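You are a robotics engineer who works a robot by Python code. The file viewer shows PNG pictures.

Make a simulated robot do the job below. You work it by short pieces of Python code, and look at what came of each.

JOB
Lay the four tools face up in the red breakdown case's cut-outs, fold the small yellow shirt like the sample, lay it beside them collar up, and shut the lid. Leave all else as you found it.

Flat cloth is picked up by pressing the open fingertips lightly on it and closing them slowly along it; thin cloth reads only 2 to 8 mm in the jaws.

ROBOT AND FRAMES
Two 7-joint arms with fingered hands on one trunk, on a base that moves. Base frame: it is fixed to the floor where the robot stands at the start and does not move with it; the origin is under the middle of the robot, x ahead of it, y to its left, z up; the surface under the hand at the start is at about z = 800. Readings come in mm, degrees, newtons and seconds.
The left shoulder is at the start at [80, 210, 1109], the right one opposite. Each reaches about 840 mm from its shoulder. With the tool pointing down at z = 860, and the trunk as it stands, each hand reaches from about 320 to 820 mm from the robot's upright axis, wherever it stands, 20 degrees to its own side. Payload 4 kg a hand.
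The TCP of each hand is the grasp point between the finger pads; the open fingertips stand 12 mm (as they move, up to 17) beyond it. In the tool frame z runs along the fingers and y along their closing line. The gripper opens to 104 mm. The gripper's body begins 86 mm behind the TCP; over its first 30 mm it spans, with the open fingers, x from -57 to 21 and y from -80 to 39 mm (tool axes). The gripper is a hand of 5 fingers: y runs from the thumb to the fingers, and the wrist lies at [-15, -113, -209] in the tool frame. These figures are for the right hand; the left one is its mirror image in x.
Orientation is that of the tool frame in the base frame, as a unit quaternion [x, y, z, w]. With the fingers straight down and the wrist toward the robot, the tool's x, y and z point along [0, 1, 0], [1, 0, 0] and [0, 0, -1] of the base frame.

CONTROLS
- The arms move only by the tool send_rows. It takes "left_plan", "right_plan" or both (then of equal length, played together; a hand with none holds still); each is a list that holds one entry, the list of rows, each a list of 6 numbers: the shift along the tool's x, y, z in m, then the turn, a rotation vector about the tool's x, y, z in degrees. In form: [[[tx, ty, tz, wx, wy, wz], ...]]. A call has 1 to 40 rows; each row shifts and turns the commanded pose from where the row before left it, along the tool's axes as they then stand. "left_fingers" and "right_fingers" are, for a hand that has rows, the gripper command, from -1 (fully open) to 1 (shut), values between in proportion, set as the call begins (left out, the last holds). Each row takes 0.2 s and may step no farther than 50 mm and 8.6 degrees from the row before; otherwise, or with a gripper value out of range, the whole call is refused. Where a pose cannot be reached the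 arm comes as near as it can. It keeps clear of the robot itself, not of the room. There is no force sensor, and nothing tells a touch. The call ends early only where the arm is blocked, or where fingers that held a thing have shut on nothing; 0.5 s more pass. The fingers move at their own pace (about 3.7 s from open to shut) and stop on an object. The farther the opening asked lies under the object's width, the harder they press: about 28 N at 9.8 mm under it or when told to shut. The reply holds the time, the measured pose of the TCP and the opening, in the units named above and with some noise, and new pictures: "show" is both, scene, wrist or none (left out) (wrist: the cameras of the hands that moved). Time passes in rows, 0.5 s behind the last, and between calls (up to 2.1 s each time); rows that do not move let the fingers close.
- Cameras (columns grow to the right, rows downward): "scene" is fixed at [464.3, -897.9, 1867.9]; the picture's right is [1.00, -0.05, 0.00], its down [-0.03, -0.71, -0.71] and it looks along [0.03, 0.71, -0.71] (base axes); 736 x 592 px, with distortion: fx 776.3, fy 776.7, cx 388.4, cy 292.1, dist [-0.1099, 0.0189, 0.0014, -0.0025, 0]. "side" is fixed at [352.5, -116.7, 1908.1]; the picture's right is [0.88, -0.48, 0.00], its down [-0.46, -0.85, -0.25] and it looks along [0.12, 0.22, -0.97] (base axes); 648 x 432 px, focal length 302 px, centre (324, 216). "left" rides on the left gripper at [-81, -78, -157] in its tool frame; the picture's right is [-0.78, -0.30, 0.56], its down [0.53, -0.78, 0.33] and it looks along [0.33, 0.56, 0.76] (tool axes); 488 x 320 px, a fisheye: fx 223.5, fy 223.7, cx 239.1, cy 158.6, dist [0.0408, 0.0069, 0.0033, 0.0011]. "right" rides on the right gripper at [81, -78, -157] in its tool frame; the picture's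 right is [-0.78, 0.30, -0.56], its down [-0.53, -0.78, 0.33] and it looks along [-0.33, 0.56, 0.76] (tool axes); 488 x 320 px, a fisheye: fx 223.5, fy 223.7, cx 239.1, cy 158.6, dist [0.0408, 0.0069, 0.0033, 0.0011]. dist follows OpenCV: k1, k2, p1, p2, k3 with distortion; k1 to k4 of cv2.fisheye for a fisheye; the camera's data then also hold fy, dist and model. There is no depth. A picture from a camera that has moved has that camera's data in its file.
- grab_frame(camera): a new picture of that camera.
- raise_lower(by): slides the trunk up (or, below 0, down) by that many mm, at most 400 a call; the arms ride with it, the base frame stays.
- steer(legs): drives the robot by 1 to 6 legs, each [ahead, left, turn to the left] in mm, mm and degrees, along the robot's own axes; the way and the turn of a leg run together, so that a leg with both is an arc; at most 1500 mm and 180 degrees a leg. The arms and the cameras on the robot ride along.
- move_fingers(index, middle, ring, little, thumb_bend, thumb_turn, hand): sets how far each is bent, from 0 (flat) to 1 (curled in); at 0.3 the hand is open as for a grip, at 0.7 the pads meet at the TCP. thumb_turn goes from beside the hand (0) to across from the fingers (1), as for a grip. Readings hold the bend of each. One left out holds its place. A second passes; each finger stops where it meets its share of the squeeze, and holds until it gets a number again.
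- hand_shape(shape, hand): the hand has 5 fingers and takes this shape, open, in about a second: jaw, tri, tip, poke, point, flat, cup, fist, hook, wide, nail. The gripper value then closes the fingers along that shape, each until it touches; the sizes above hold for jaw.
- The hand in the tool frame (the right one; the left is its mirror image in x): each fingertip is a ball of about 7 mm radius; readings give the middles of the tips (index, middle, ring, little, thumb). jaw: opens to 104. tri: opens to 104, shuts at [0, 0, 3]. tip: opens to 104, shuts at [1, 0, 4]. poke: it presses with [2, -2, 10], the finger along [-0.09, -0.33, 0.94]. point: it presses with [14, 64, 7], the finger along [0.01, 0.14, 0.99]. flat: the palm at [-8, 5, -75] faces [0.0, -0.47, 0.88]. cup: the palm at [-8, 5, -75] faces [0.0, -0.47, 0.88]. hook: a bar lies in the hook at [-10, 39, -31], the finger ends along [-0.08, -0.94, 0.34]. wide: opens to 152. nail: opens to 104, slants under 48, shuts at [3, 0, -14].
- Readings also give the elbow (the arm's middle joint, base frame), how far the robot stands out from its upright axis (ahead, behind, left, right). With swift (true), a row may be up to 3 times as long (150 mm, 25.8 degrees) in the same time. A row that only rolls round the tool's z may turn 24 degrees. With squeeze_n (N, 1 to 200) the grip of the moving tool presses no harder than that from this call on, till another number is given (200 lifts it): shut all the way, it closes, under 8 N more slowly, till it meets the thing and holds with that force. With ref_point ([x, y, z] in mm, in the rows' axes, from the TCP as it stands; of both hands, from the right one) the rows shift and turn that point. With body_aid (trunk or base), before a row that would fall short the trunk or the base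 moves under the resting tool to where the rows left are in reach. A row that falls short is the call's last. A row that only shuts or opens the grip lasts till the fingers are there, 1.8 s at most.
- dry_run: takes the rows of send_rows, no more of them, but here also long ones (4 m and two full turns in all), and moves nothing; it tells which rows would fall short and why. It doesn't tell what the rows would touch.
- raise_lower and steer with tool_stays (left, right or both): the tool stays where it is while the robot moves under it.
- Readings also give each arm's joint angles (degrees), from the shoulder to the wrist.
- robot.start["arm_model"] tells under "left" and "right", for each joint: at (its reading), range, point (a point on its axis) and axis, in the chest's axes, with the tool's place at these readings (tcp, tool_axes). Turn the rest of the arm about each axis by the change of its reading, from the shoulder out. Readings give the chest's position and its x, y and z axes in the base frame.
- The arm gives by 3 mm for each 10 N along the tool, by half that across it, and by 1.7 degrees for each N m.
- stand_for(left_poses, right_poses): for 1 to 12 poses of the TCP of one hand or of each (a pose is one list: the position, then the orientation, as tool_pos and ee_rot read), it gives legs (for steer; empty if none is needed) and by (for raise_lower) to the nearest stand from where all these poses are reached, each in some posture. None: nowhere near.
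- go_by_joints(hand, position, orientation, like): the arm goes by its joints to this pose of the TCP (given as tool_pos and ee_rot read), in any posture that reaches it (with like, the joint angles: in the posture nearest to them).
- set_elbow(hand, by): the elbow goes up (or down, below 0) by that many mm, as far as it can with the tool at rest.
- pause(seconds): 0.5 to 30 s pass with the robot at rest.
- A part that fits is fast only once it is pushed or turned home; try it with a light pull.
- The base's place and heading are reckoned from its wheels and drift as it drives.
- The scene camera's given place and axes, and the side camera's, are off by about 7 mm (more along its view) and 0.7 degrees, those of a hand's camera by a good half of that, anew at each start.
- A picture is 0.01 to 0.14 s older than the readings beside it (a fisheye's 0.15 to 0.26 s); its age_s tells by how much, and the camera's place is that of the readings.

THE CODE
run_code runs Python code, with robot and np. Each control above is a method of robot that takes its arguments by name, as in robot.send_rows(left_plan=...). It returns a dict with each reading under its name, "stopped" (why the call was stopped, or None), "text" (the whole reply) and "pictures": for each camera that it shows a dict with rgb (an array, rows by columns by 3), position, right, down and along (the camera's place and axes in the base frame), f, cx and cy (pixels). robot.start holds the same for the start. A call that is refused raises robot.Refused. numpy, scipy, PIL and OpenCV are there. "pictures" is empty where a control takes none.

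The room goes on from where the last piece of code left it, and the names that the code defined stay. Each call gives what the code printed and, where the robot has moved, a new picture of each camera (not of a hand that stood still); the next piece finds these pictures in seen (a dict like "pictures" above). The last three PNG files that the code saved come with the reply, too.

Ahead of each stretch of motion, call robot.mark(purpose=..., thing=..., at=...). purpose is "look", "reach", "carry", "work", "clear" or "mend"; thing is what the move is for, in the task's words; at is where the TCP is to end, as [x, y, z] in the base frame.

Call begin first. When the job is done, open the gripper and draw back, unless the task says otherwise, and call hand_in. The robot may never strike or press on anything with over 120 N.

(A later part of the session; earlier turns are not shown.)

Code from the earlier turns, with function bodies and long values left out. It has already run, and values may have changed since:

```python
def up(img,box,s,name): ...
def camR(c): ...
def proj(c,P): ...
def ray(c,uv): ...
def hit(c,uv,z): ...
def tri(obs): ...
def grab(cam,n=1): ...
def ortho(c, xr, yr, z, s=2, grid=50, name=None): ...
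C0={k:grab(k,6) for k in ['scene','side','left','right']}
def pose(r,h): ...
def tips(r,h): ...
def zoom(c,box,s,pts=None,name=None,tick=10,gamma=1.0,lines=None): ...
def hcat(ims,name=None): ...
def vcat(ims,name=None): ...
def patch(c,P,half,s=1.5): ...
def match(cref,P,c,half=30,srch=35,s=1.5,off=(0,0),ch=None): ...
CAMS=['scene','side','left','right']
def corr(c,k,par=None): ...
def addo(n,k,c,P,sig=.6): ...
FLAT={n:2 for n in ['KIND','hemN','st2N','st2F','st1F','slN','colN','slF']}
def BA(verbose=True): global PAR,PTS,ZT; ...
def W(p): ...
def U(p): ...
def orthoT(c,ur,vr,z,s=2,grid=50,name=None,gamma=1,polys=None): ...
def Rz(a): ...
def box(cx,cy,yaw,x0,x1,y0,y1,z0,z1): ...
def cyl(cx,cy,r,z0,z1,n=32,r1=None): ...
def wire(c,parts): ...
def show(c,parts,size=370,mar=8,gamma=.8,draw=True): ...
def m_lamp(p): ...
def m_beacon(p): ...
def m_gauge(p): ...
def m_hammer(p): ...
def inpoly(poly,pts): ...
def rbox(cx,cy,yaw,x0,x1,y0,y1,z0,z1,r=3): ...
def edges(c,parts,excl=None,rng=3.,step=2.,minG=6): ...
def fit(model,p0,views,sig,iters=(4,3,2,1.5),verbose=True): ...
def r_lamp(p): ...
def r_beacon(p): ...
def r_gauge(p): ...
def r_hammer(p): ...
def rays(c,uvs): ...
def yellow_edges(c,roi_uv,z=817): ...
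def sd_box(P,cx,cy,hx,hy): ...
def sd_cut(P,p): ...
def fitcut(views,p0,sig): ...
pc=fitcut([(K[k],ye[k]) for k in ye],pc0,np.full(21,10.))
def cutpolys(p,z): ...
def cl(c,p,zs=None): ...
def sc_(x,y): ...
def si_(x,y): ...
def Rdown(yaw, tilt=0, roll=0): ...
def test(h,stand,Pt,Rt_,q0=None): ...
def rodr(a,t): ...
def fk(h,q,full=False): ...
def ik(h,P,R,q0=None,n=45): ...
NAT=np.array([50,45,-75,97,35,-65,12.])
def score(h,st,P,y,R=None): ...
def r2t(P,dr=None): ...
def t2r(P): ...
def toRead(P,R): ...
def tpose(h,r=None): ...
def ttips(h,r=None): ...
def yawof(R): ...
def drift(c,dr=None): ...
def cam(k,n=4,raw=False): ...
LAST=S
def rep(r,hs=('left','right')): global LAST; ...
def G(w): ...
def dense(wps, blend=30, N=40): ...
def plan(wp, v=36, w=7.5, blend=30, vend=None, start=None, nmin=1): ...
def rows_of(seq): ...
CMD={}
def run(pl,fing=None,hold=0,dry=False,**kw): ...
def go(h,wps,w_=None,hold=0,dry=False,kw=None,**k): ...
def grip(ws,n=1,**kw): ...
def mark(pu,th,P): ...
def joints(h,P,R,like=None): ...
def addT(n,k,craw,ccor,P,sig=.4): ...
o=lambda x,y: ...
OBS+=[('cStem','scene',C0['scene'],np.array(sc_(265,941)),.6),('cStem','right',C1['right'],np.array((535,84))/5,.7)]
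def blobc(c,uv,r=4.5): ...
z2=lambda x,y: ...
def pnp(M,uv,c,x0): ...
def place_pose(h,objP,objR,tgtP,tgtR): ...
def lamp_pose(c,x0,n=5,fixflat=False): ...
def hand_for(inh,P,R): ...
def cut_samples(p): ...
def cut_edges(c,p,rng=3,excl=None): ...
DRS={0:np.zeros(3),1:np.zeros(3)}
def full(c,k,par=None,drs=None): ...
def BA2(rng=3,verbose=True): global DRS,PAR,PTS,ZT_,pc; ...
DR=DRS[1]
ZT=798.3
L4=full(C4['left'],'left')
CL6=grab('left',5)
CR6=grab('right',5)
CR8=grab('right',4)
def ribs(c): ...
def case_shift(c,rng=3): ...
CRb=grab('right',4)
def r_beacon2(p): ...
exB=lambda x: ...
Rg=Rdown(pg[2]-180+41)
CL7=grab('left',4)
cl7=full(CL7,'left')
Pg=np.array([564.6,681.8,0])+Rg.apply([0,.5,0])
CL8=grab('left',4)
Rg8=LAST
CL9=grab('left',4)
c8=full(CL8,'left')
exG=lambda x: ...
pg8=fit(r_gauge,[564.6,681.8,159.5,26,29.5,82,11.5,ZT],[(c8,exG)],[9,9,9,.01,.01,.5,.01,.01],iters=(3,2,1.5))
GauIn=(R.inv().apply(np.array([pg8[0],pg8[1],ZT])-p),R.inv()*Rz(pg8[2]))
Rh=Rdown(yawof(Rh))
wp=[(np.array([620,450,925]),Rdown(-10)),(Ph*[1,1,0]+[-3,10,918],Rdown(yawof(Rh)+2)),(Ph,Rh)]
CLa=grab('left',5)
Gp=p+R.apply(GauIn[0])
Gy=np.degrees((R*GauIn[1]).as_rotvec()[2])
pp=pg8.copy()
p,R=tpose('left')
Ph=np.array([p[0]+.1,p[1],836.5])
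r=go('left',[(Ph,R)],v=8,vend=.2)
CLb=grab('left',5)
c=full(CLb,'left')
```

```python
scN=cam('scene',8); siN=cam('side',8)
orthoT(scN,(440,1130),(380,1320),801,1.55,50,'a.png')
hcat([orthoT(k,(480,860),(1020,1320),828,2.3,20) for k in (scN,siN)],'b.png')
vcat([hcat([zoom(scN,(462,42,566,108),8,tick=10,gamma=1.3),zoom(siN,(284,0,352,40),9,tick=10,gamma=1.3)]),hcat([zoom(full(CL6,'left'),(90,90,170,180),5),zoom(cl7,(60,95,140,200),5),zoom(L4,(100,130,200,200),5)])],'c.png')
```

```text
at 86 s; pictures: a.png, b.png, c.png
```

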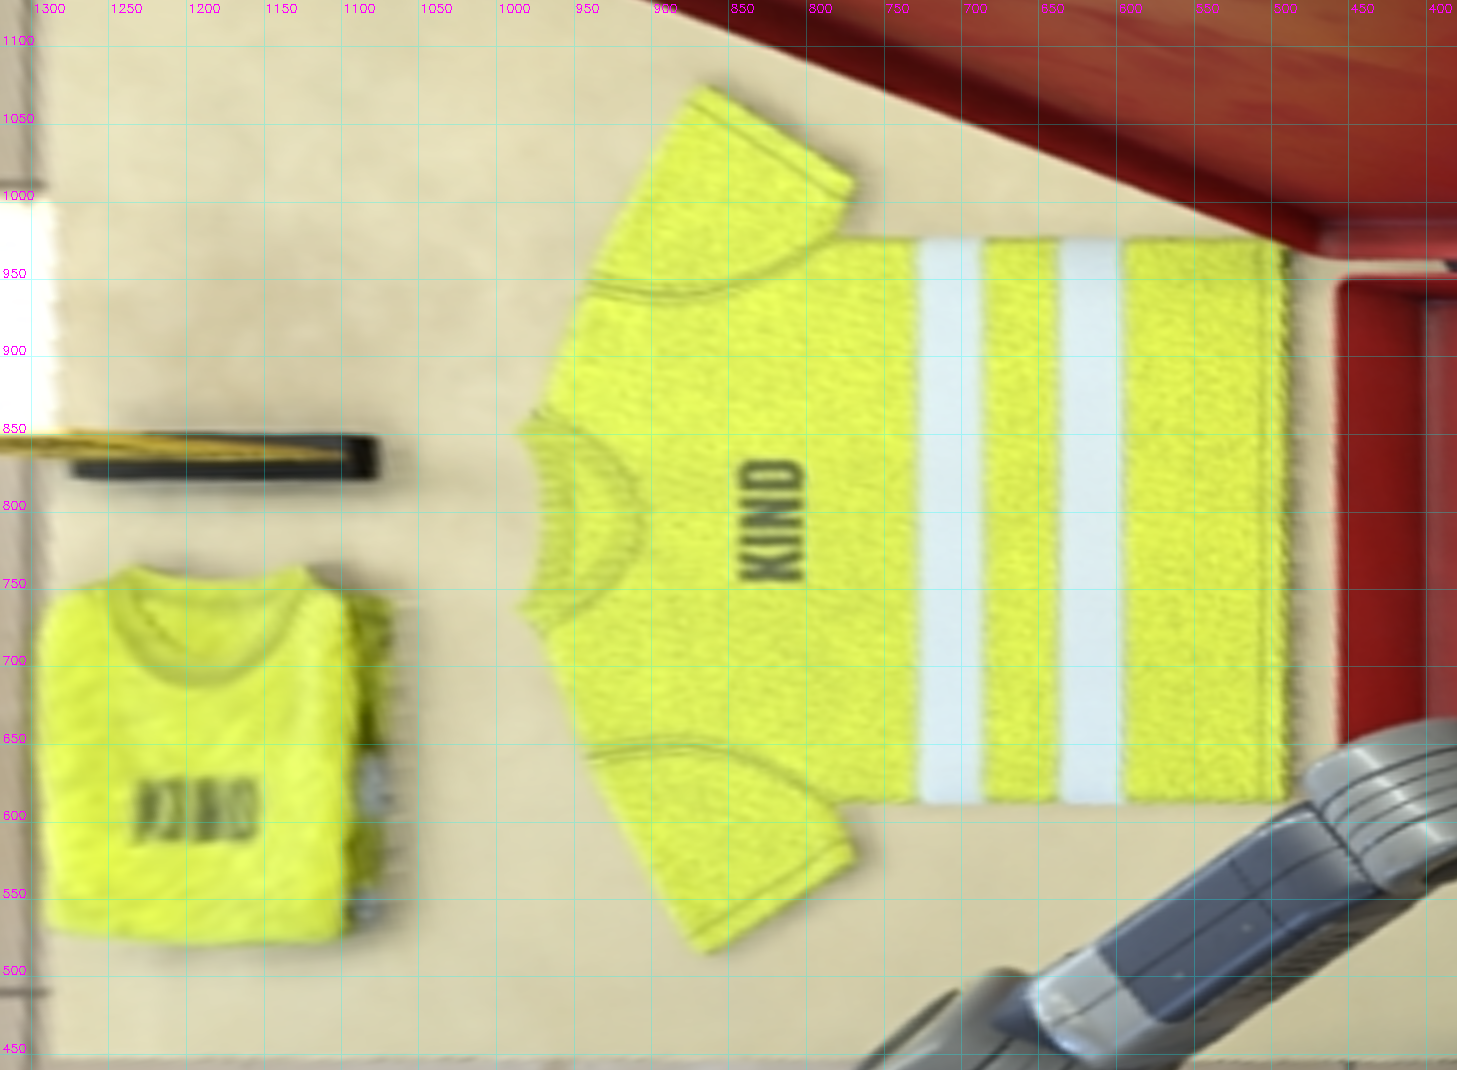

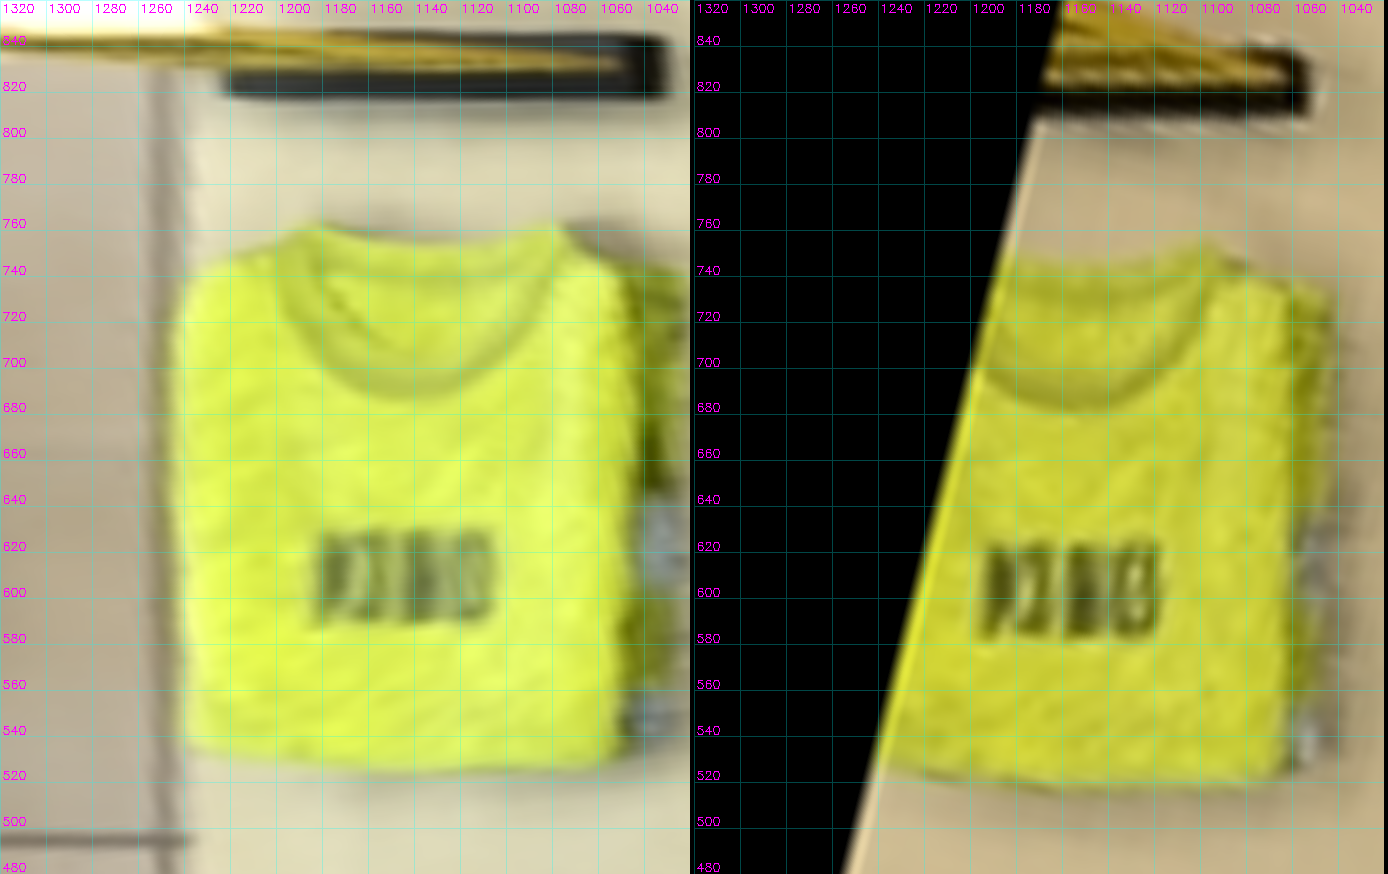

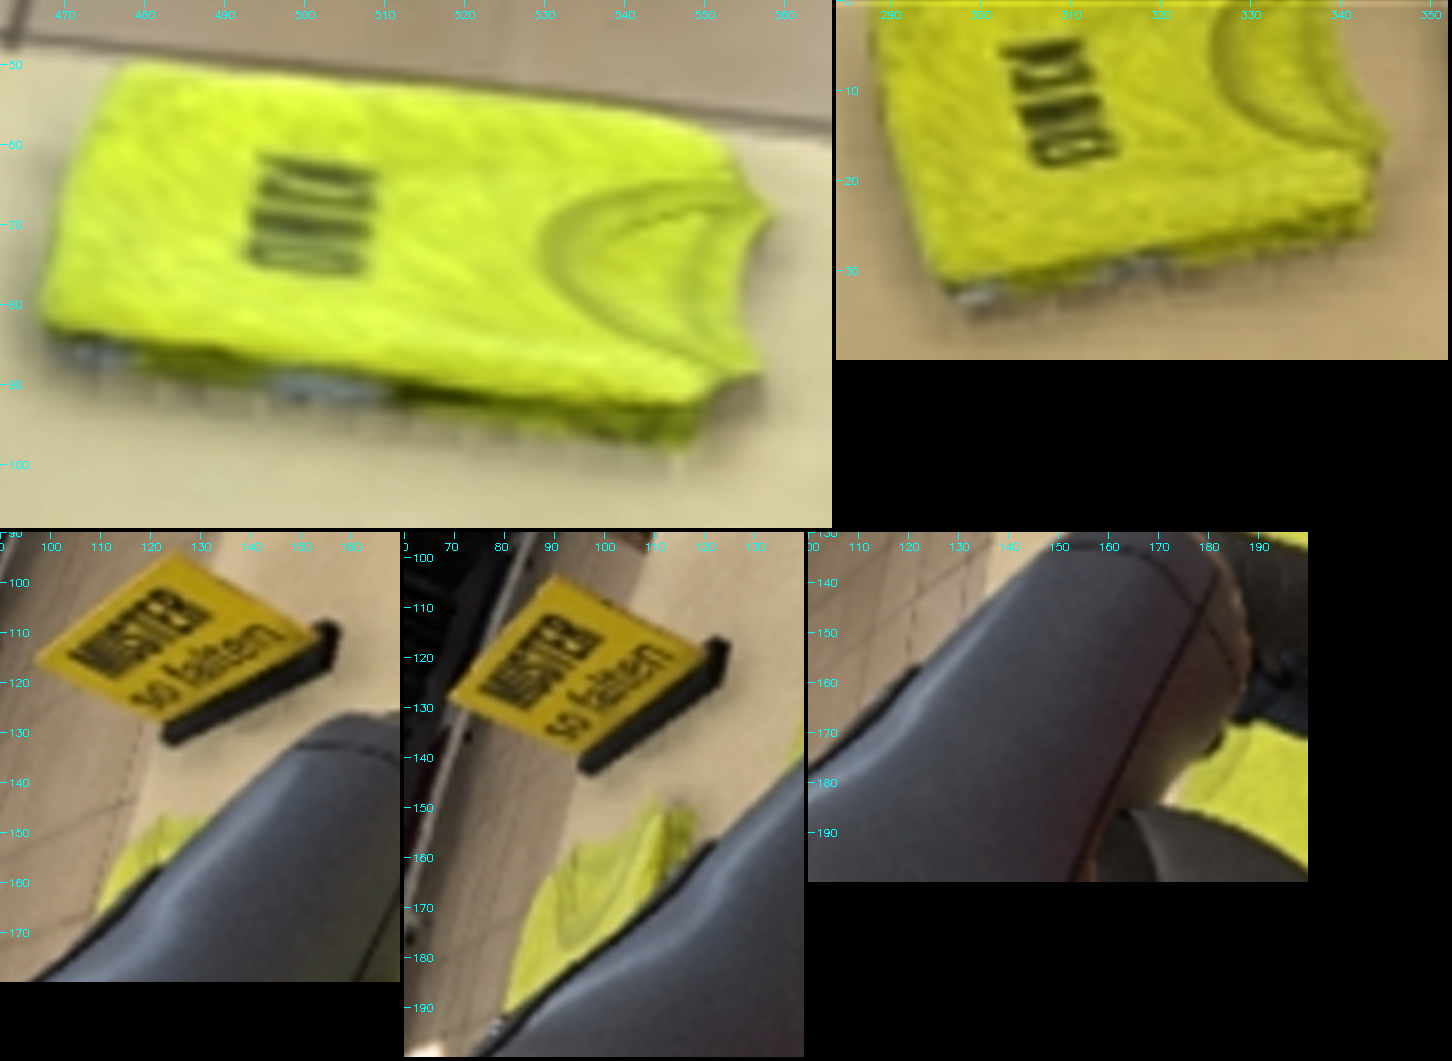

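```python
def evalp(st,L):
    out=[]
    for h,P,R in L:
        q,e,m,el=test(h,st,P,R,NAT); out.append(int(-min(e,999)) if e>1 else int(min(m,q[3]-15)))
    return out
L=[('right',(890,515,810),Rdown(0)),('right',(975,515,1175),Rdown(0,25)),('right',(760,515,1000),Rdown(0,20)),('right',(560,515,822),Rdown(0,15)),
   ('right',(805,510,810),Rdown(45)),('right',(805,510,810),Rdown(80)),('right',(660,510,820),Rdown(80)),('left',(885,825,810),Rdown(-45)),('left',(885,825,810),Rdown(-80)),('left',(590,825,820),Rdown(-80))]
for u in (200,240,280):
    for dz in (110,170,230): print(u,dz,evalp((u,722,0,dz),L))
```

```text
200 110 [30, 39, 36, -14, 42, 14, 42, 12, -243, 42]
200 170 [18, 42, 40, -56, 32, -5, 46, -9, -119, 40]
200 230 [-2, 42, 45, -82, 17, -32, 44, -211, -134, 41]
240 110 [44, 44, 28, -115, 54, 32, 36, 31, -8, 33]
240 170 [34, 52, 32, -164, 44, 20, 36, 19, -193, 31]
240 230 [20, 55, 25, -199, 32, 0, 39, -2, -301, 30]
280 110 [56, 44, 20, -721, 48, 43, 26, 45, 20, 28]
280 170 [47, 49, 23, -506, 50, 35, 26, 35, 5, 22]
280 230 [35, 55, 25, -356, 43, 21, 27, 20, -140, 19]
at 86 s; pictures: none, as the robot has not moved
```

```python
def follow(h,st,seq,q0=None):
    q=NAT if q0 is None else q0; ms=[]
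    for P,R in seq:
        q,e,m,el=test(h,st,P,R,q); ms.append(int(-min(e,999)) if e>1 else int(min(m,q[3]-15)))
    return ms,q
for u in (200,230):
  for dz in (60,110):
    for ue,te,ye in ((580,0,0),(610,0,0),(610,10,0),(580,0,20),(610,10,20)):
        seq=[((890,515,810),Rdown(0)),((930,515,1000),Rdown(0,12)),((ue+400,515,1175),Rdown(0,25)),((ue+200,515,1000),Rdown(ye/2,12+te/2)),((ue+100,515,910),Rdown(ye*.75,6+te*.75)),((ue,515,822),Rdown(ye,te))]
        ms,q=follow('right',(u,722,0,dz),seq); print(u,dz,ue,te,ye,ms,q.round(0))
```

```text
200 60 580 0 0 [37, 45, 33, 35, 29, 20] [  80.   61. -119.  127.   18.  -68.   63.]
200 60 610 0 0 [37, 45, 19, 36, 35, 25] [  79.   51. -109.  121.   20.  -71.   50.]
200 60 610 10 0 [37, 45, 19, 39, 31, 22] [  81.   61. -124.  124.    3.  -61.   70.]
200 60 580 0 20 [37, 45, 33, 39, 31, 21] [  85.   65. -116.  124.   35.  -52.   34.]
200 60 610 10 20 [37, 45, 19, 44, 34, 19] [  88.   65. -121.  121.   24.  -38.   40.]
200 110 580 0 0 [30, 45, 37, 39, 32, 19] [  80.   59. -127.  120.   10.  -61.   67.]
200 110 610 0 0 [30, 45, 25, 41, 38, 27] [  80.   52. -119.  115.   13.  -62.   56.]
200 110 610 10 0 [30, 45, 25, 45, 35, 15] [  81.   58. -131.  117.   -6.  -55.   77.]
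200 110 580 0 20 [30, 45, 37, 43, 34, 22] [  85.   63. -125.  117.   26.  -44.   38.]
200 110 610 10 20 [30, 45, 25, 50, 37, 33] [ 62. -16. -37. 114.  26. -69. -52.]
230 60 580 0 0 [47, 47, 36, 34, 22, 15] [  80.   68. -126.  131.   14.  -66.   73.]
230 60 610 0 0 [47, 47, 33, 35, 29, 20] [  80.   61. -119.  127.   18.  -68.   63.]
230 60 610 10 0 [47, 47, 33, 37, 25, 15] [  81.   66. -132.  129.   -3.  -61.   80.]
230 60 580 0 20 [47, 47, 36, 38, 25, 18] [  86.   73. -125.  129.   28.  -47.   46.]
230 60 610 10 20 [47, 47, 33, 42, 27, 18] [  89.   72. -129.  125.   13.  -35.   53.]
230 110 580 0 0 [41, 51, 42, 36, 26, 12] [  81.   64. -135.  124.    4.  -60.   76.]
230 110 610 0 0 [41, 51, 37, 38, 32, 19] [  80.   59. -127.  120.   10.  -61.   67.]
230 110 610 10 0 [41, 51, 37, 42, 27, 8] [  81.   62. -139.  121.  -12.  -57.   85.]
230 110 580 0 20 [41, 51, 42, 40, 26, 14] [  86.   68. -132.  122.   18.  -42.   49.]
230 110 610 10 20 [41, 51, 37, 44, 32, 29] [ 60. -22. -29. 118.  28. -71. -58.]
at 86 s; pictures: none, as the robot has not moved
```

```python
def stand():
    b=LAST['robot x, y, heading']; p=U(r2t([b[0],b[1],0])); return [p[0],p[1],b[2]+DR[2]+14.4,LAST['chest position'][2]-1109.4]
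mark('clear','tyre gauge (tool)',tpose('left')[0])
r=grip({'left':62},1)
st=stand(); print(st)
rel=lambda a,l,z:np.array([st[0],st[1],0])+Rz(st[2]).apply([a,l,z])
p,R=tpose('left'); pr,Rr=tpose('right')
wp={'left':[(p+[0,0,85],R),(rel(520,207,950),Rdown(st[2]))],'right':[(pr*.8+.2*rel(520,-207,950)+[0,-10,0],Rdown(27)),(rel(520,-207,950),Rdown(st[2]))]}
pl_=plan(wp,v=40,blend=30); r=run(pl_,dry=True)
mark('clear','tyre gauge (tool)',rel(520,207,950))
r=run(pl_,{'left':G(60),'right':G(60)})
scN=cam('scene',5); siN=cam('side',5)
hcat([zoom(cam('right',4),(100,60,380,300),3,tick=20,gamma=.7),zoom(siN,(385,205,485,295),6)],'a.png')
```

```text
t 87.4 stopped None base [268.1, 81.6, 0.2] chest z 1219.5
  left [689.   36.6 836.8] yaw -49.8 z [0.0, 0.0, -1.0] w 62.8 q [-13, 47, -65, 72, 36, -58, 10] el [ 478.  394. 1008.]
  tips [[-8.9, 36.6, 3.6], [8.8, 38.5, 3.7], [25.4, -7.2, -56.6], [35.8, -8.5, -61.9], [0.0, -39.3, 3.6]] [0.46, 0.46, 0.96, 0.97, 0.45, 1.0]
[np.float64(242.3161251060172), np.float64(146.37830778675686), np.float64(14.489274862422423), 110.09999999999991]
15 rows: every row is in reach
left fingertips at the last pose, as now bent (base frame): [[827.0, 280.0, 946.0], [828.0, 298.0, 946.0], [783.0, 314.0, 1005.0], [782.0, 325.0, 1011.0], [751.0, 289.0, 946.0]]
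right fingertips at the last pose, as now bent (base frame): [[827.0, -115.0, 946.0], [828.0, -133.0, 946.0], [782.0, -148.0, 1005.0], [781.0, -159.0, 1012.0], [752.0, -124.0, 947.0]]
t 91.6 stopped None base [268.1, 81.6, 0.2] chest z 1218.9
  left [697.  475.5 948.9] yaw 14.0 z [0.0, 0.0, -1.0] w 60.0 q [43, 39, -55, 105, 22, -90, 23] el [350. 533. 980.]
  right [798.2  76.2 949.9] yaw 14.5 z [0.01, -0.01, -1.0] w 61.0 q [38, 34, -46, 106, 17, -92, 17] el [ 512. -111.  964.]
at 92 s; pictures: scene, right, left, side, a.png
```

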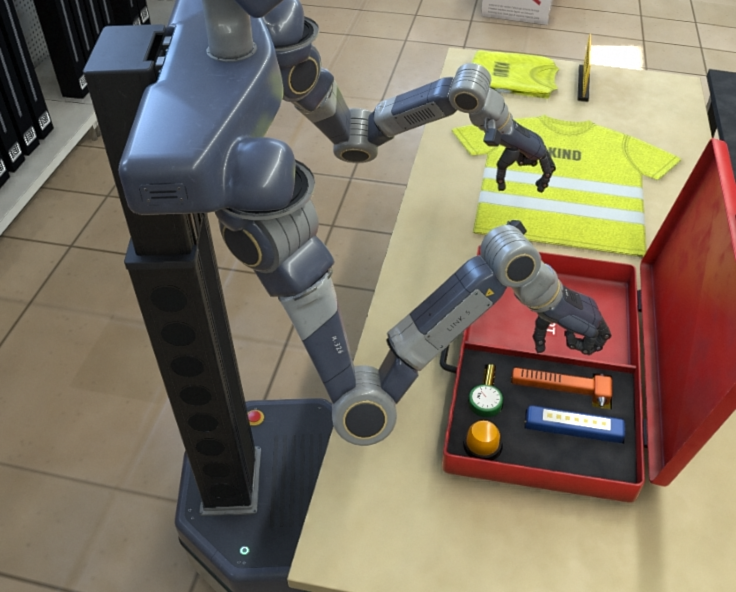

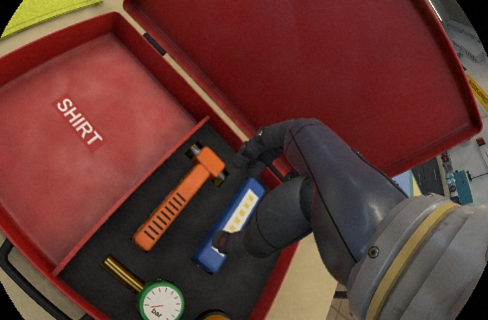

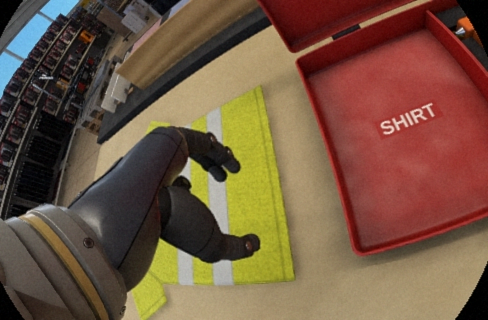

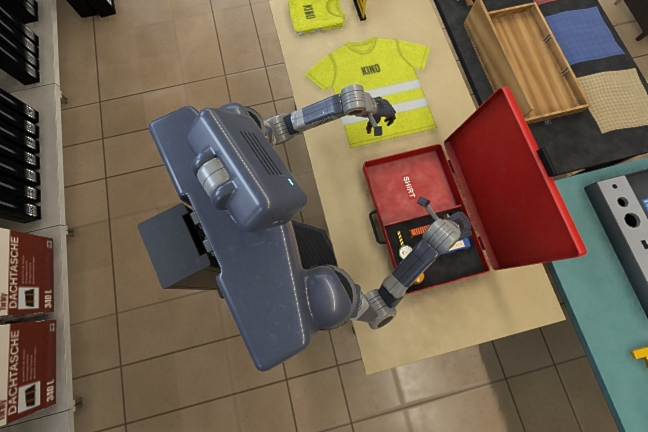

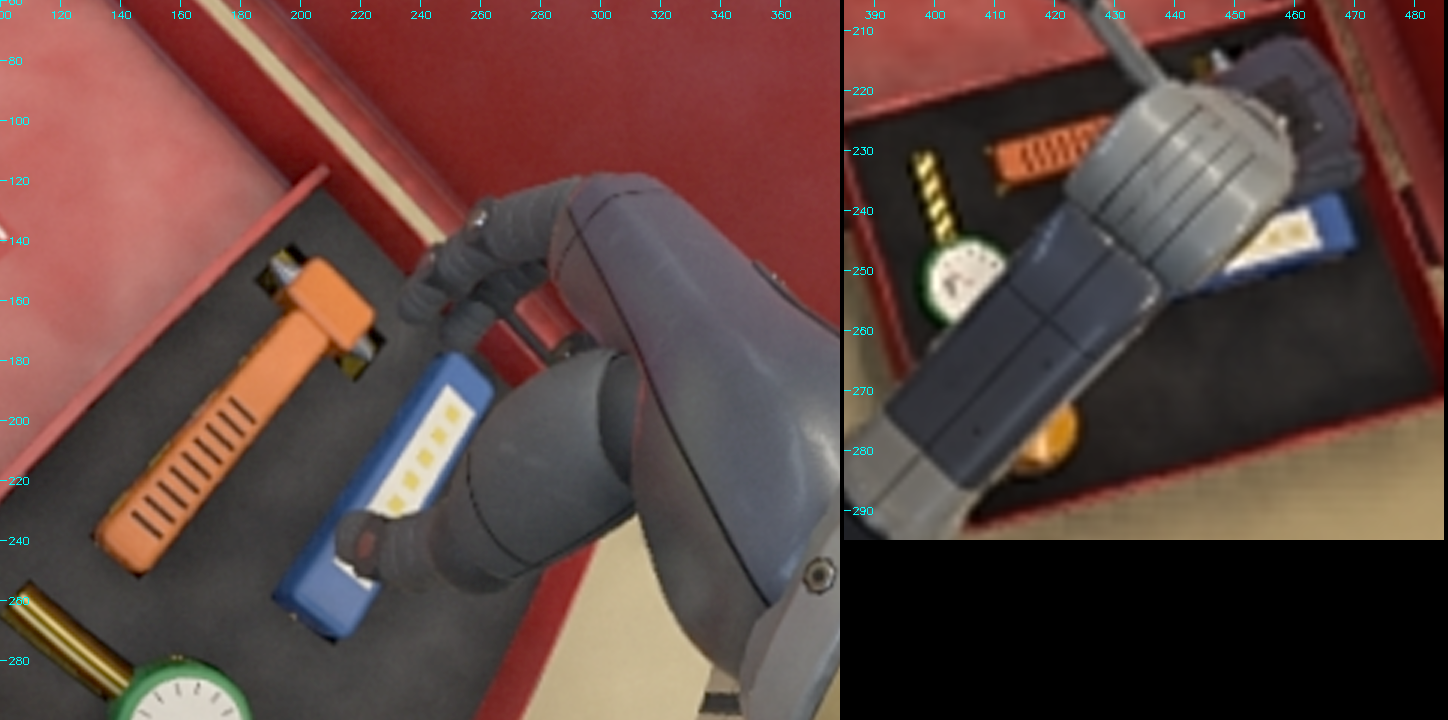

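```python
def leg_to(u,v,hd):
    s=stand(); d=np.array([u-s[0],v-s[1],0]); t=hd-s[2]; b=Rz(-(s[2]+t/2)).apply(d); k=1 if abs(t)<.1 else np.radians(t/2)/np.sin(np.radians(t/2))
    return [float(b[0]*k),float(b[1]*k),float(t)]
lg=leg_to(218,722,0); print(lg)
mark('reach','small yellow shirt',[738,515,950])
r=rep(robot.steer(legs=[lg])); print(stand())
CS={k:grab(k,5) for k in CAMS}
for k in ('left','right'): CS[k]['st']=2
DRS[2]=DRS[1].copy()
vcat([orthoT(full(CS[k],k),(480,1100),(400,1100),801,1.1,50) for k in ('left','right')],None)
hcat([orthoT(full(CS[k],k),(480,1100),(400,1100),801,1.05,50) for k in ('left','right')],'a.png')
```

```text
[48.59680499785445, 575.6253791180986, -14.489274862422423]
t 95.1 stopped None base [381.1, 644.1, -13.6] chest z 1218.9
  left [737.  924.4 949.2] yaw 0.1 z [0.0, 0.0, -1.0] w 60.0 q [43, 39, -55, 105, 22, -90, 23] el [ 414. 1065.  980.]
  right [739.2 512.  949.9] yaw 0.4 z [0.0, -0.0, -1.0] w 61.0 q [38, 35, -46, 106, 17, -92, 17] el [416. 400. 964.]
[np.float64(212.98521456466685), np.float64(719.3660456021618), np.float64(0.6892748624224225), 109.5]
at 95 s; pictures: scene, right, left, side, a.png
```

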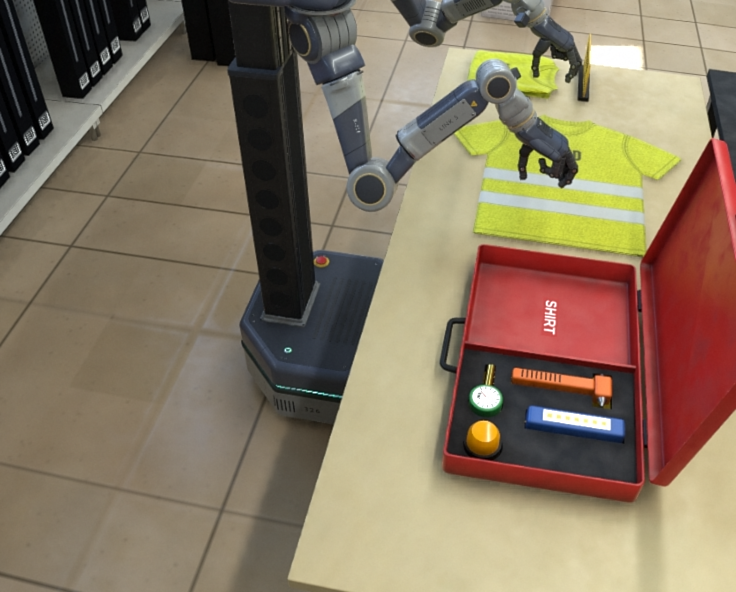

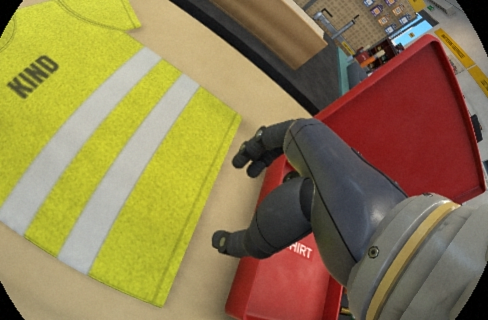

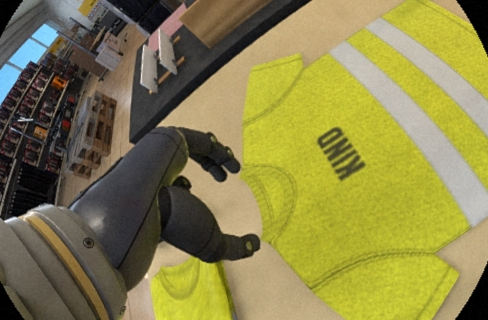

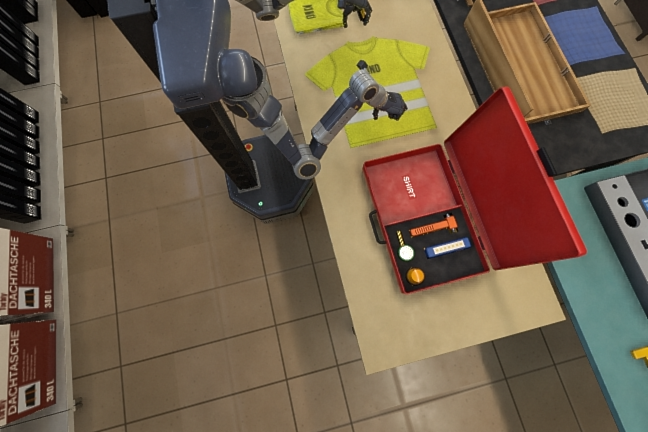

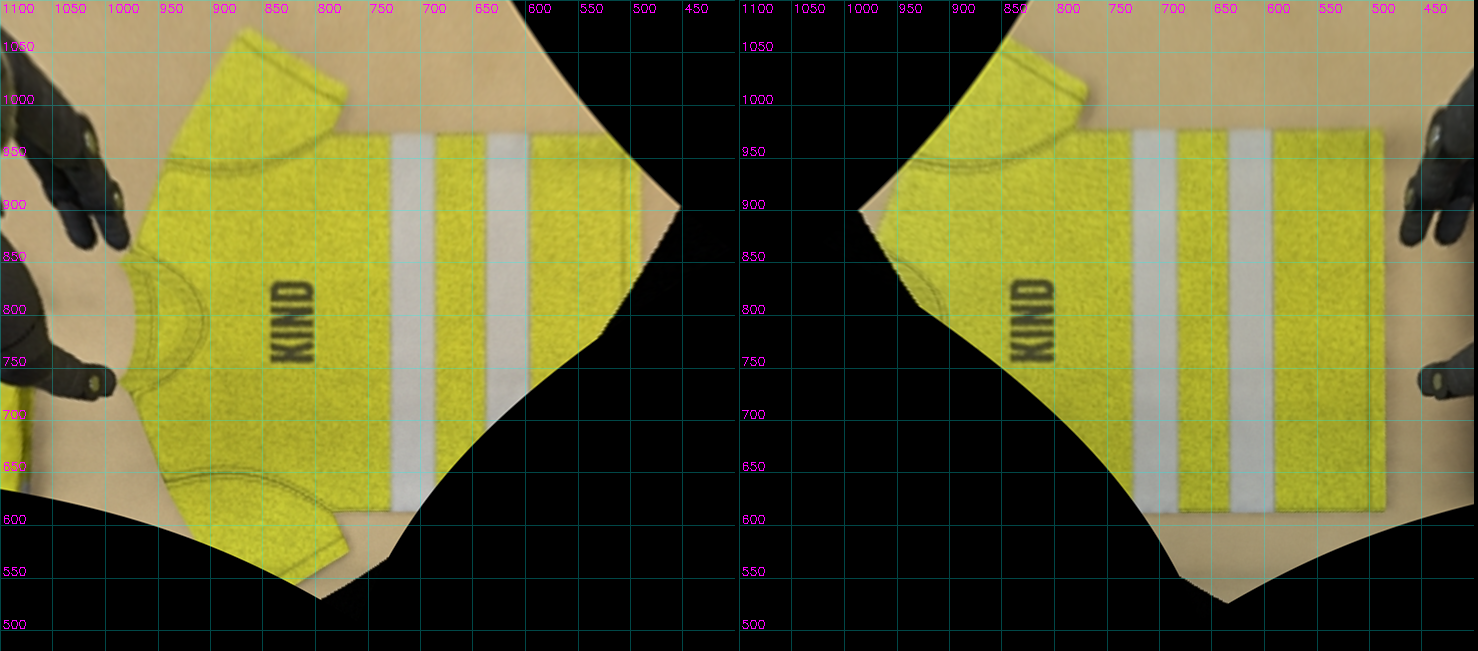

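```python
K={k:full(C0[k],k) for k in CAMS}
for n,h_,views in [('KIND',42,[('right',CS['right']),('left',CS['left']),('left',CL6),('left',CL7),('left',CL9)]),('hemN',22,[('right',CS['right']),('left',CL6),('left',CL7),('right',CR6),('left',CL9),('right',CRb)]),
  ('st2N',26,[('right',CS['right']),('left',CL6),('right',CR6),('right',CR8)]),('st2F',26,[('right',CS['right']),('left',CS['left'])]),('st1F',26,[('right',CS['right']),('left',CS['left'])]),('colN',22,[])]:
    for k,cr in views:
        cc=full(cr,k); Q,m=match(K['scene'],PTS[n],cc,h_,15); print(n,k,cr['st'],Q-PTS[n],round(m,2))
        if m>.85: OBS.append((n,k,cr,proj(cc,Q),.5))
pc_old=pc.copy(); BA2(2.5); DR=DRS[2]
print({n:U(PTS[n]).round(1).tolist() for n in FLAT})
```

```text
KIND right 2 [ 0.5 -3.   0. ] 0.96
KIND left 2 [-0.6 -1.2  0. ] 0.98
KIND left 1 [0.4 0.1 0. ] 0.99
KIND left 1 [-1.3 -2.1  0. ] 0.99
KIND left 1 [ 1.5 -0.5  0. ] 0.99
hemN right 2 [ 4.6 -9.1  0. ] 0.71
hemN left 1 [ 4.4 15.   0. ] 0.61
hemN left 1 [-1.9  0.8  0. ] 0.81
hemN right 1 [-15.   -2.8   0. ] 0.43
hemN left 1 [-0.7  0.8  0. ] 0.82
hemN right 1 [-0.3 -1.   0. ] 0.96
st2N right 2 [-0.8 -6.3  0. ] 0.95
st2N left 1 [ 1.2 -0.1  0. ] 0.95
st2N right 1 [ 2.2 -2.4  0. ] 0.96
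st2N right 1 [ 3.8 -2.9  0. ] 0.93
st2F right 2 [ 1.8 -4.9  0. ] 0.96
st2F left 2 [-1.2 -0.9  0. ] 0.96
st1F right 2 [ 1.4 -3.7  0. ] 0.97
st1F left 2 [-2.  -1.1  0. ] 0.98
zt 799.2 cost 49.9 [160, 132, 101, 142, 149] bias [0.1 0.2 0.  0. ] drift {1: [2.67, -0.93, -0.0], 2: [1.64, 3.43, -0.32]}
scene [1.4, -0.06, -13.53, 0.4, -0.47, 0.05]
side [-0.1, -0.92, 5.13, 0.66, -0.16, 0.13]
left [3.48, -3.97, -5.99, 0.02, 0.05, 0.29]
right [1.17, -0.61, -5.12, 0.05, 0.14, 0.11]
floor,top,yaw [811.72, 823.87, 0.19] lamp [839.6  15.3 163.8  38.9] hammer [884.9  98.5  33.   72.8 727.9  27.2] gauge [689.3  35.5  29.6 118.9  19. ] beacon [694.3 -49.6  31.6]
[('KIND', 0.6), ('L1', 0.1), ('L4', 0.5), ('L7', 0.2), ('SHIRT', 1.1), ('cHam', 0.5), ('cLamp', 0.4), ('cStem', 0.3), ('colN', 0.2), ('hemN', 0.6), ('slF', 0.2), ('slN', 0.1), ('st1F', 0.3), ('st2F', 0.4), ('st2N', 0.8), ('tcNR', 0.9)]
{'KIND': [794.7, 822.7, 800.7], 'hemN': [613.5, 489.7, 800.5], 'st2N': [614.4, 612.8, 801.7], 'st2F': [978.2, 616.0, 802.0], 'st1F': [975.4, 708.9, 801.4], 'slN': [515.8, 867.7, 801.1], 'colN': [734.7, 981.4, 801.0], 'slF': [1075.9, 867.5, 801.2], 'SHIRT': [791.2, 276.4, 803.3], 'tcNR': [445.6, -319.2, 798.6]}
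at 95 s; pictures: none, as the robot has not moved
```

```python
PR=np.array([890,517,0.]); PLf=np.array([890,927,0.]); R0=Rdown(0,-1)
wp={'right':[(PR+[-10,0,862],R0),(PR+[0,0,835],R0),(PR+[0,0,818],R0)],'left':[(PLf+[-10,0,862],R0),(PLf+[0,0,835],R0),(PLf+[0,0,818],R0)]}
mark('reach','small yellow shirt',PR+[0,0,809.5])
r=run(plan(wp,v=34,blend=20,vend=.15),{'left':G(56),'right':G(56)})
z0={h:tpose(h)[0][2] for h in ('left','right')}
r=run(plan({'right':[(PR+[0,0,809.5],R0)],'left':[(PLf+[0,0,809.5],R0)]},v=4))
for h in ('left','right'): print(h,ttips(h)[[0,1,4]].round(1).tolist(),r[h+'_fingertips'])
hcat([zoom(cam('left',3),(130,90,330,290),3.5,tick=20),zoom(cam('right',3),(150,90,350,290),3.5,tick=20)],'a.png')
```

```text
t 97.4 stopped None base [381.2, 644.3, -13.6] chest z 1219.1
  right [890.3 517.9 818.2] yaw -0.1 z [-0.02, -0.0, -1.0] w 55.5 q [21, 46, -42, 54, 20, -57, 15] el [ 487.  429. 1002.]
  left [890.7 927.5 817.9] yaw 0.1 z [-0.01, 0.0, -1.0] w 55.8 q [23, 50, -51, 53, 25, -55, 19] el [ 491. 1034. 1015.]
t 98.9 stopped None base [381.2, 644.3, -13.6] chest z 1218.8
  right [890.6 517.7 813.5] yaw -0.0 z [-0.01, -0.0, -1.0] w 56.2 q [21, 46, -44, 54, 21, -55, 16] el [ 486.  426. 1002.]
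  left [889.7 927.5 811.4] yaw 0.1 z [-0.02, 0.0, -1.0] w 56.2 q [22, 49, -51, 52, 25, -54, 19] el [ 491. 1032. 1014.]
left [[925.0, 918.7, 806.2], [924.6, 936.9, 807.1], [853.9, 927.0, 808.9]] [[-8.9, 35.4, 4.6], [9.3, 35.0, 3.7], [24.7, -7.1, -55.2], [36.9, -7.7, -62.9], [-0.4, -35.7, 3.1]]
right [[926.2, 526.6, 809.3], [925.8, 509.5, 809.3], [855.2, 517.7, 811.0]] [[8.9, 35.6, 3.9], [-8.2, 35.2, 4.0], [-25.0, -6.8, -54.6], [-36.5, -7.9, -62.1], [0.0, -35.4, 2.7]]
at 99 s; pictures: scene, right, left, side, a.png
```

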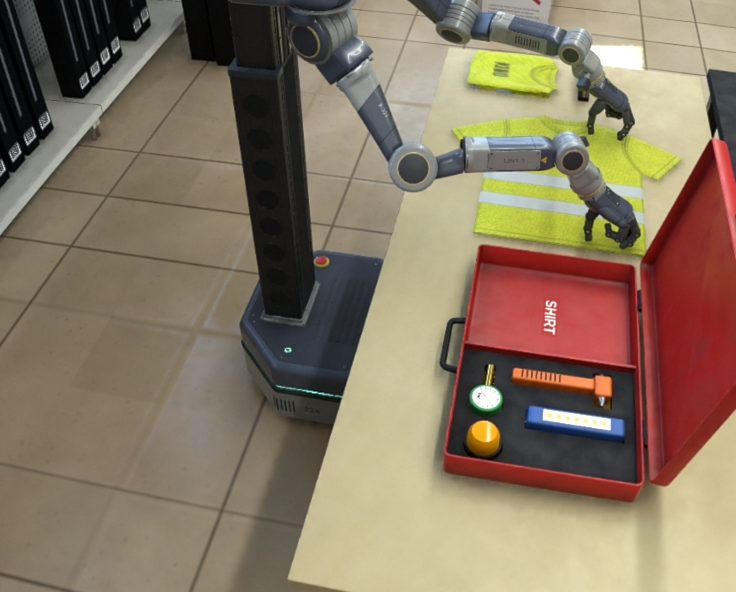

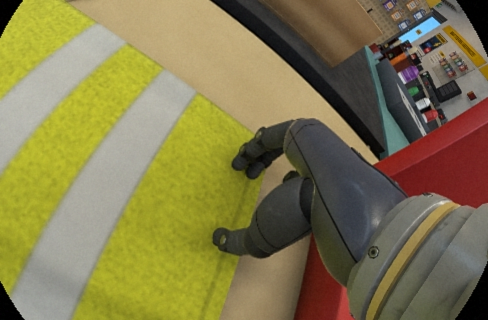

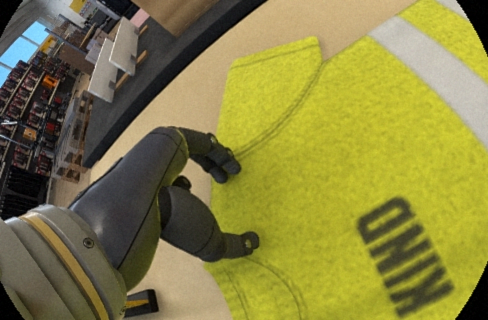

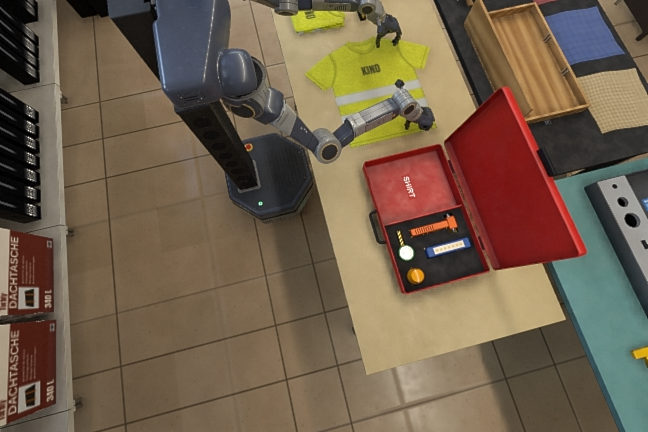

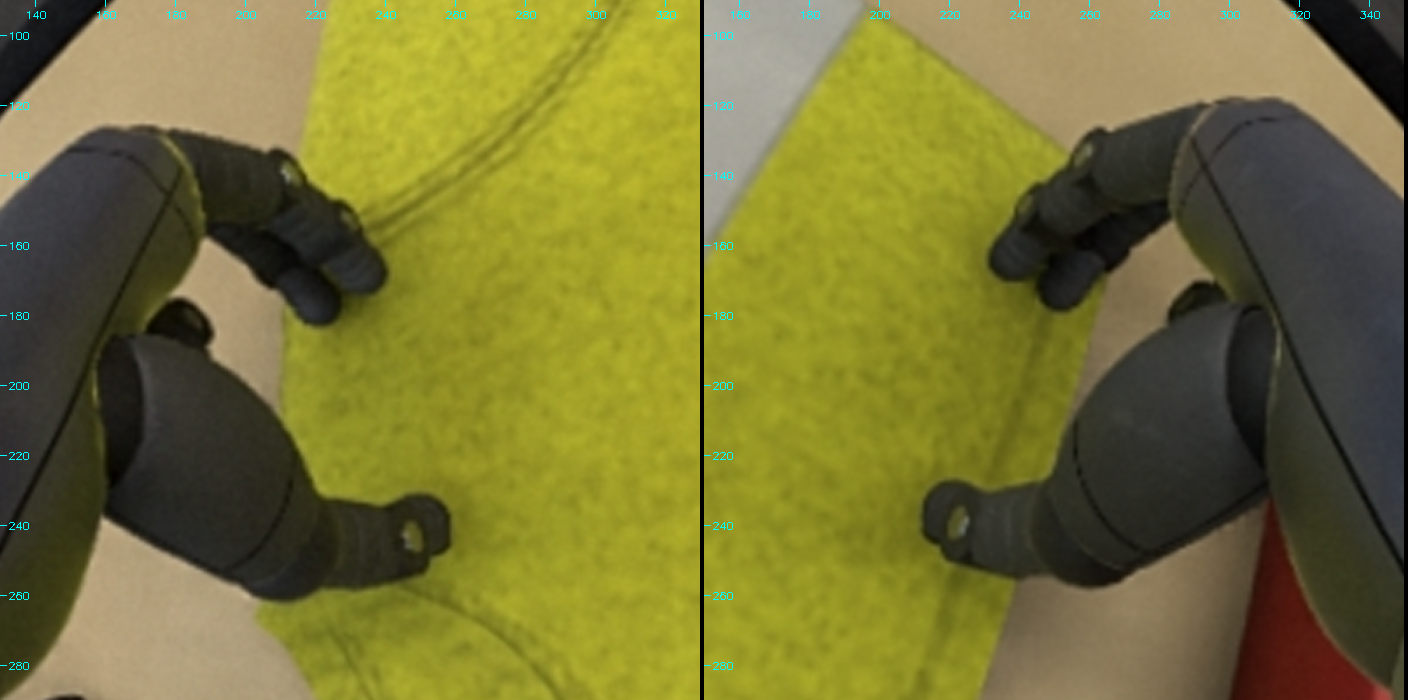

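```python
R1=Rdown(0,1.4)
mark('work','small yellow shirt',PR+[0,0,809.5])
r=run(plan({'right':[(PR+[0,0,809.8],R1)],'left':[(PLf+[0,0,808],R1)]},v=4,w=2,start=CMD))
for h in ('left','right'): print(h,ttips(h)[[0,1,4]].round(1).tolist())
r=grip({'left':0,'right':0},12,squeeze_n=25)
hcat([zoom(cam('left',3),(130,90,330,290),3.5,tick=20),zoom(cam('right',3),(150,90,350,290),3.5,tick=20)],'a.png')
```

```text
t 100.0 stopped None base [381.2, 644.4, -13.6] chest z 1218.7
  right [890.  517.7 813.8] yaw 0.1 z [0.02, 0.01, -1.0] w 56.2 q [22, 45, -44, 56, 20, -54, 16] el [480. 425. 997.]
  left [889.4 927.2 811.3] yaw -0.0 z [0.02, -0.0, -1.0] w 56.0 q [23, 48, -51, 54, 23, -52, 20] el [ 484. 1033. 1008.]
left [[924.9, 918.3, 807.4], [924.5, 936.5, 808.2], [853.8, 926.8, 807.5]]
right [[925.6, 526.7, 810.8], [925.5, 508.5, 811.4], [854.7, 517.7, 810.2]]
t 104.9 stopped None base [381.2, 644.3, -13.6] chest z 1218.7
  left [889.2 926.7 810.3] yaw -0.0 z [0.02, -0.0, -1.0] w 0.0 q [23, 48, -51, 54, 23, -52, 20] el [ 483. 1033. 1007.]
  right [890.4 517.8 814. ] yaw 0.1 z [0.03, 0.0, -1.0] w 0.0 q [22, 45, -44, 56, 20, -54, 16] el [479. 426. 996.]
  tips [[-8.6, -3.0, 1.7], [8.9, -6.0, 1.4], [25.2, -4.1, -66.5], [36.4, -4.9, -71.3], [-1.5, -18.4, 1.9]] [0.72, 0.73, 1.0, 1.0, 0.59, 1.0]
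  tips [[8.0, -0.4, 2.2], [-8.6, 0.8, 3.6], [-25.2, -3.6, -66.6], [-37.4, -4.4, -69.9], [0.1, -12.1, 3.0]] [0.71, 0.71, 1.0, 1.0, 0.68, 1.0]
at 105 s; pictures: scene, right, left, side, a.png
```

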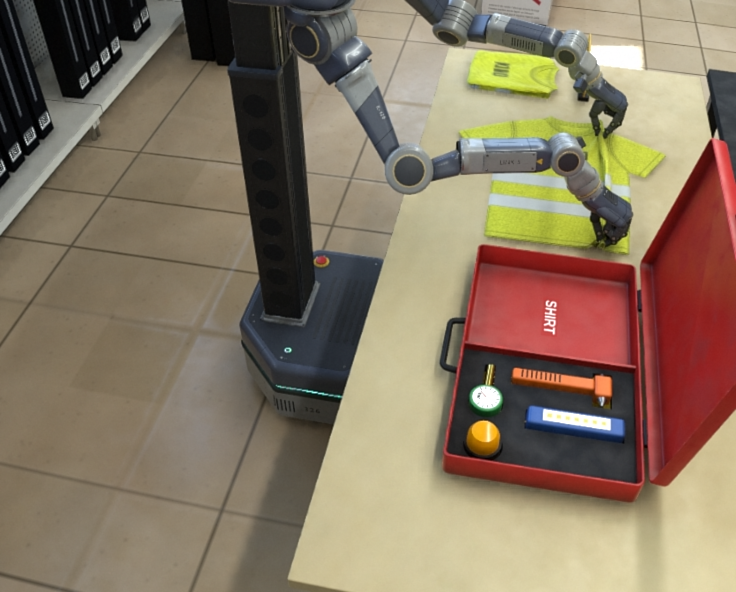

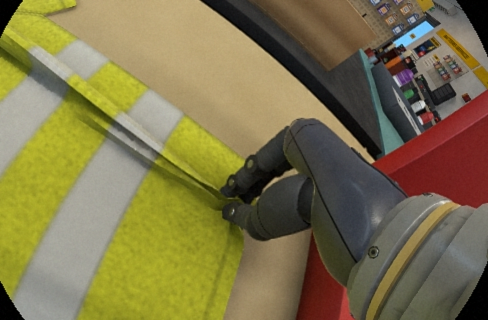

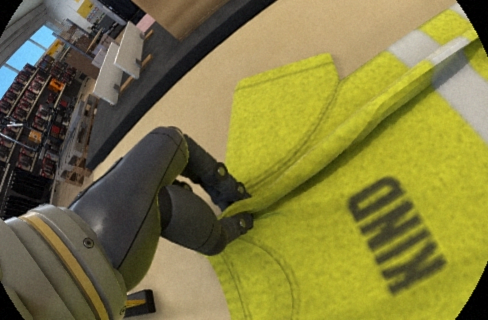

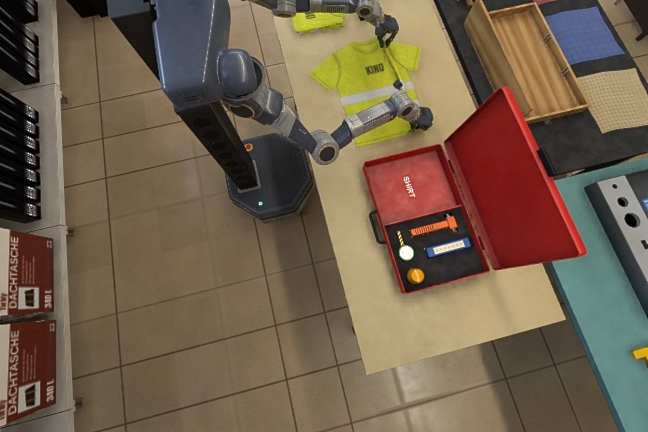

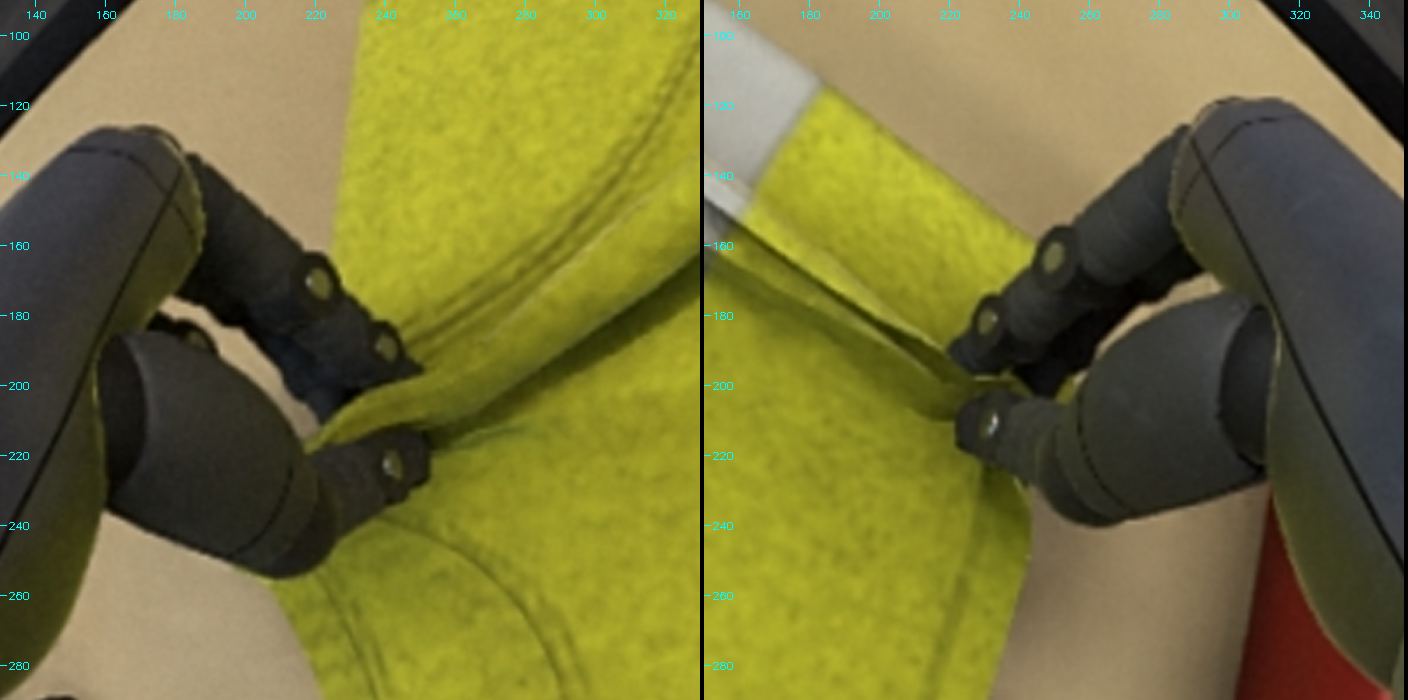

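```python
def both(pts,vs=(517,927),yaws=(0,0)):
    return {h:[(np.array([u,v,z],float),Rdown(y,t)) for u,z,t in pts] for h,v,y in zip(('right','left'),vs,yaws)}
wp=both([(892,850,2),(925,1000,12)])
mark('work','small yellow shirt',[925,517,1000])
r=run(plan(wp,v=22,blend=20,start=CMD))
for h in ('left','right'): print(h,r[h+'_fingertips'],r[h+'_bend'])
zoom(cam('scene',3),(440,20,736,280),4.5,name='a.png',tick=20)
```

```text
t 107.7 stopped None base [381.2, 644.4, -13.6] chest z 1218.9
  right [ 924.7  517.6 1000.3] yaw 0.2 z [0.21, 0.0, -0.98] w 0.0 q [23, 57, -39, 69, 21, -68, 18] el [ 517.  408. 1043.]
  left [ 925.   927.5 1000.5] yaw 0.0 z [0.2, -0.0, -0.98] w 0.0 q [25, 61, -47, 68, 26, -66, 22] el [ 518. 1056. 1060.]
left [[-9.2, -2.5, 1.3], [8.9, -6.0, 1.4], [25.2, -4.1, -66.5], [36.4, -4.9, -71.3], [-1.5, -18.4, 1.9]] [0.72, 0.73, 1.0, 1.0, 0.59, 1.0]
right [[8.0, -0.4, 2.2], [-8.6, 0.8, 3.6], [-25.2, -3.6, -66.6], [-37.4, -4.4, -69.9], [0.1, -12.1, 3.0]] [0.71, 0.71, 1.0, 1.0, 0.68, 1.0]
at 108 s; pictures: scene, right, left, side, a.png
```

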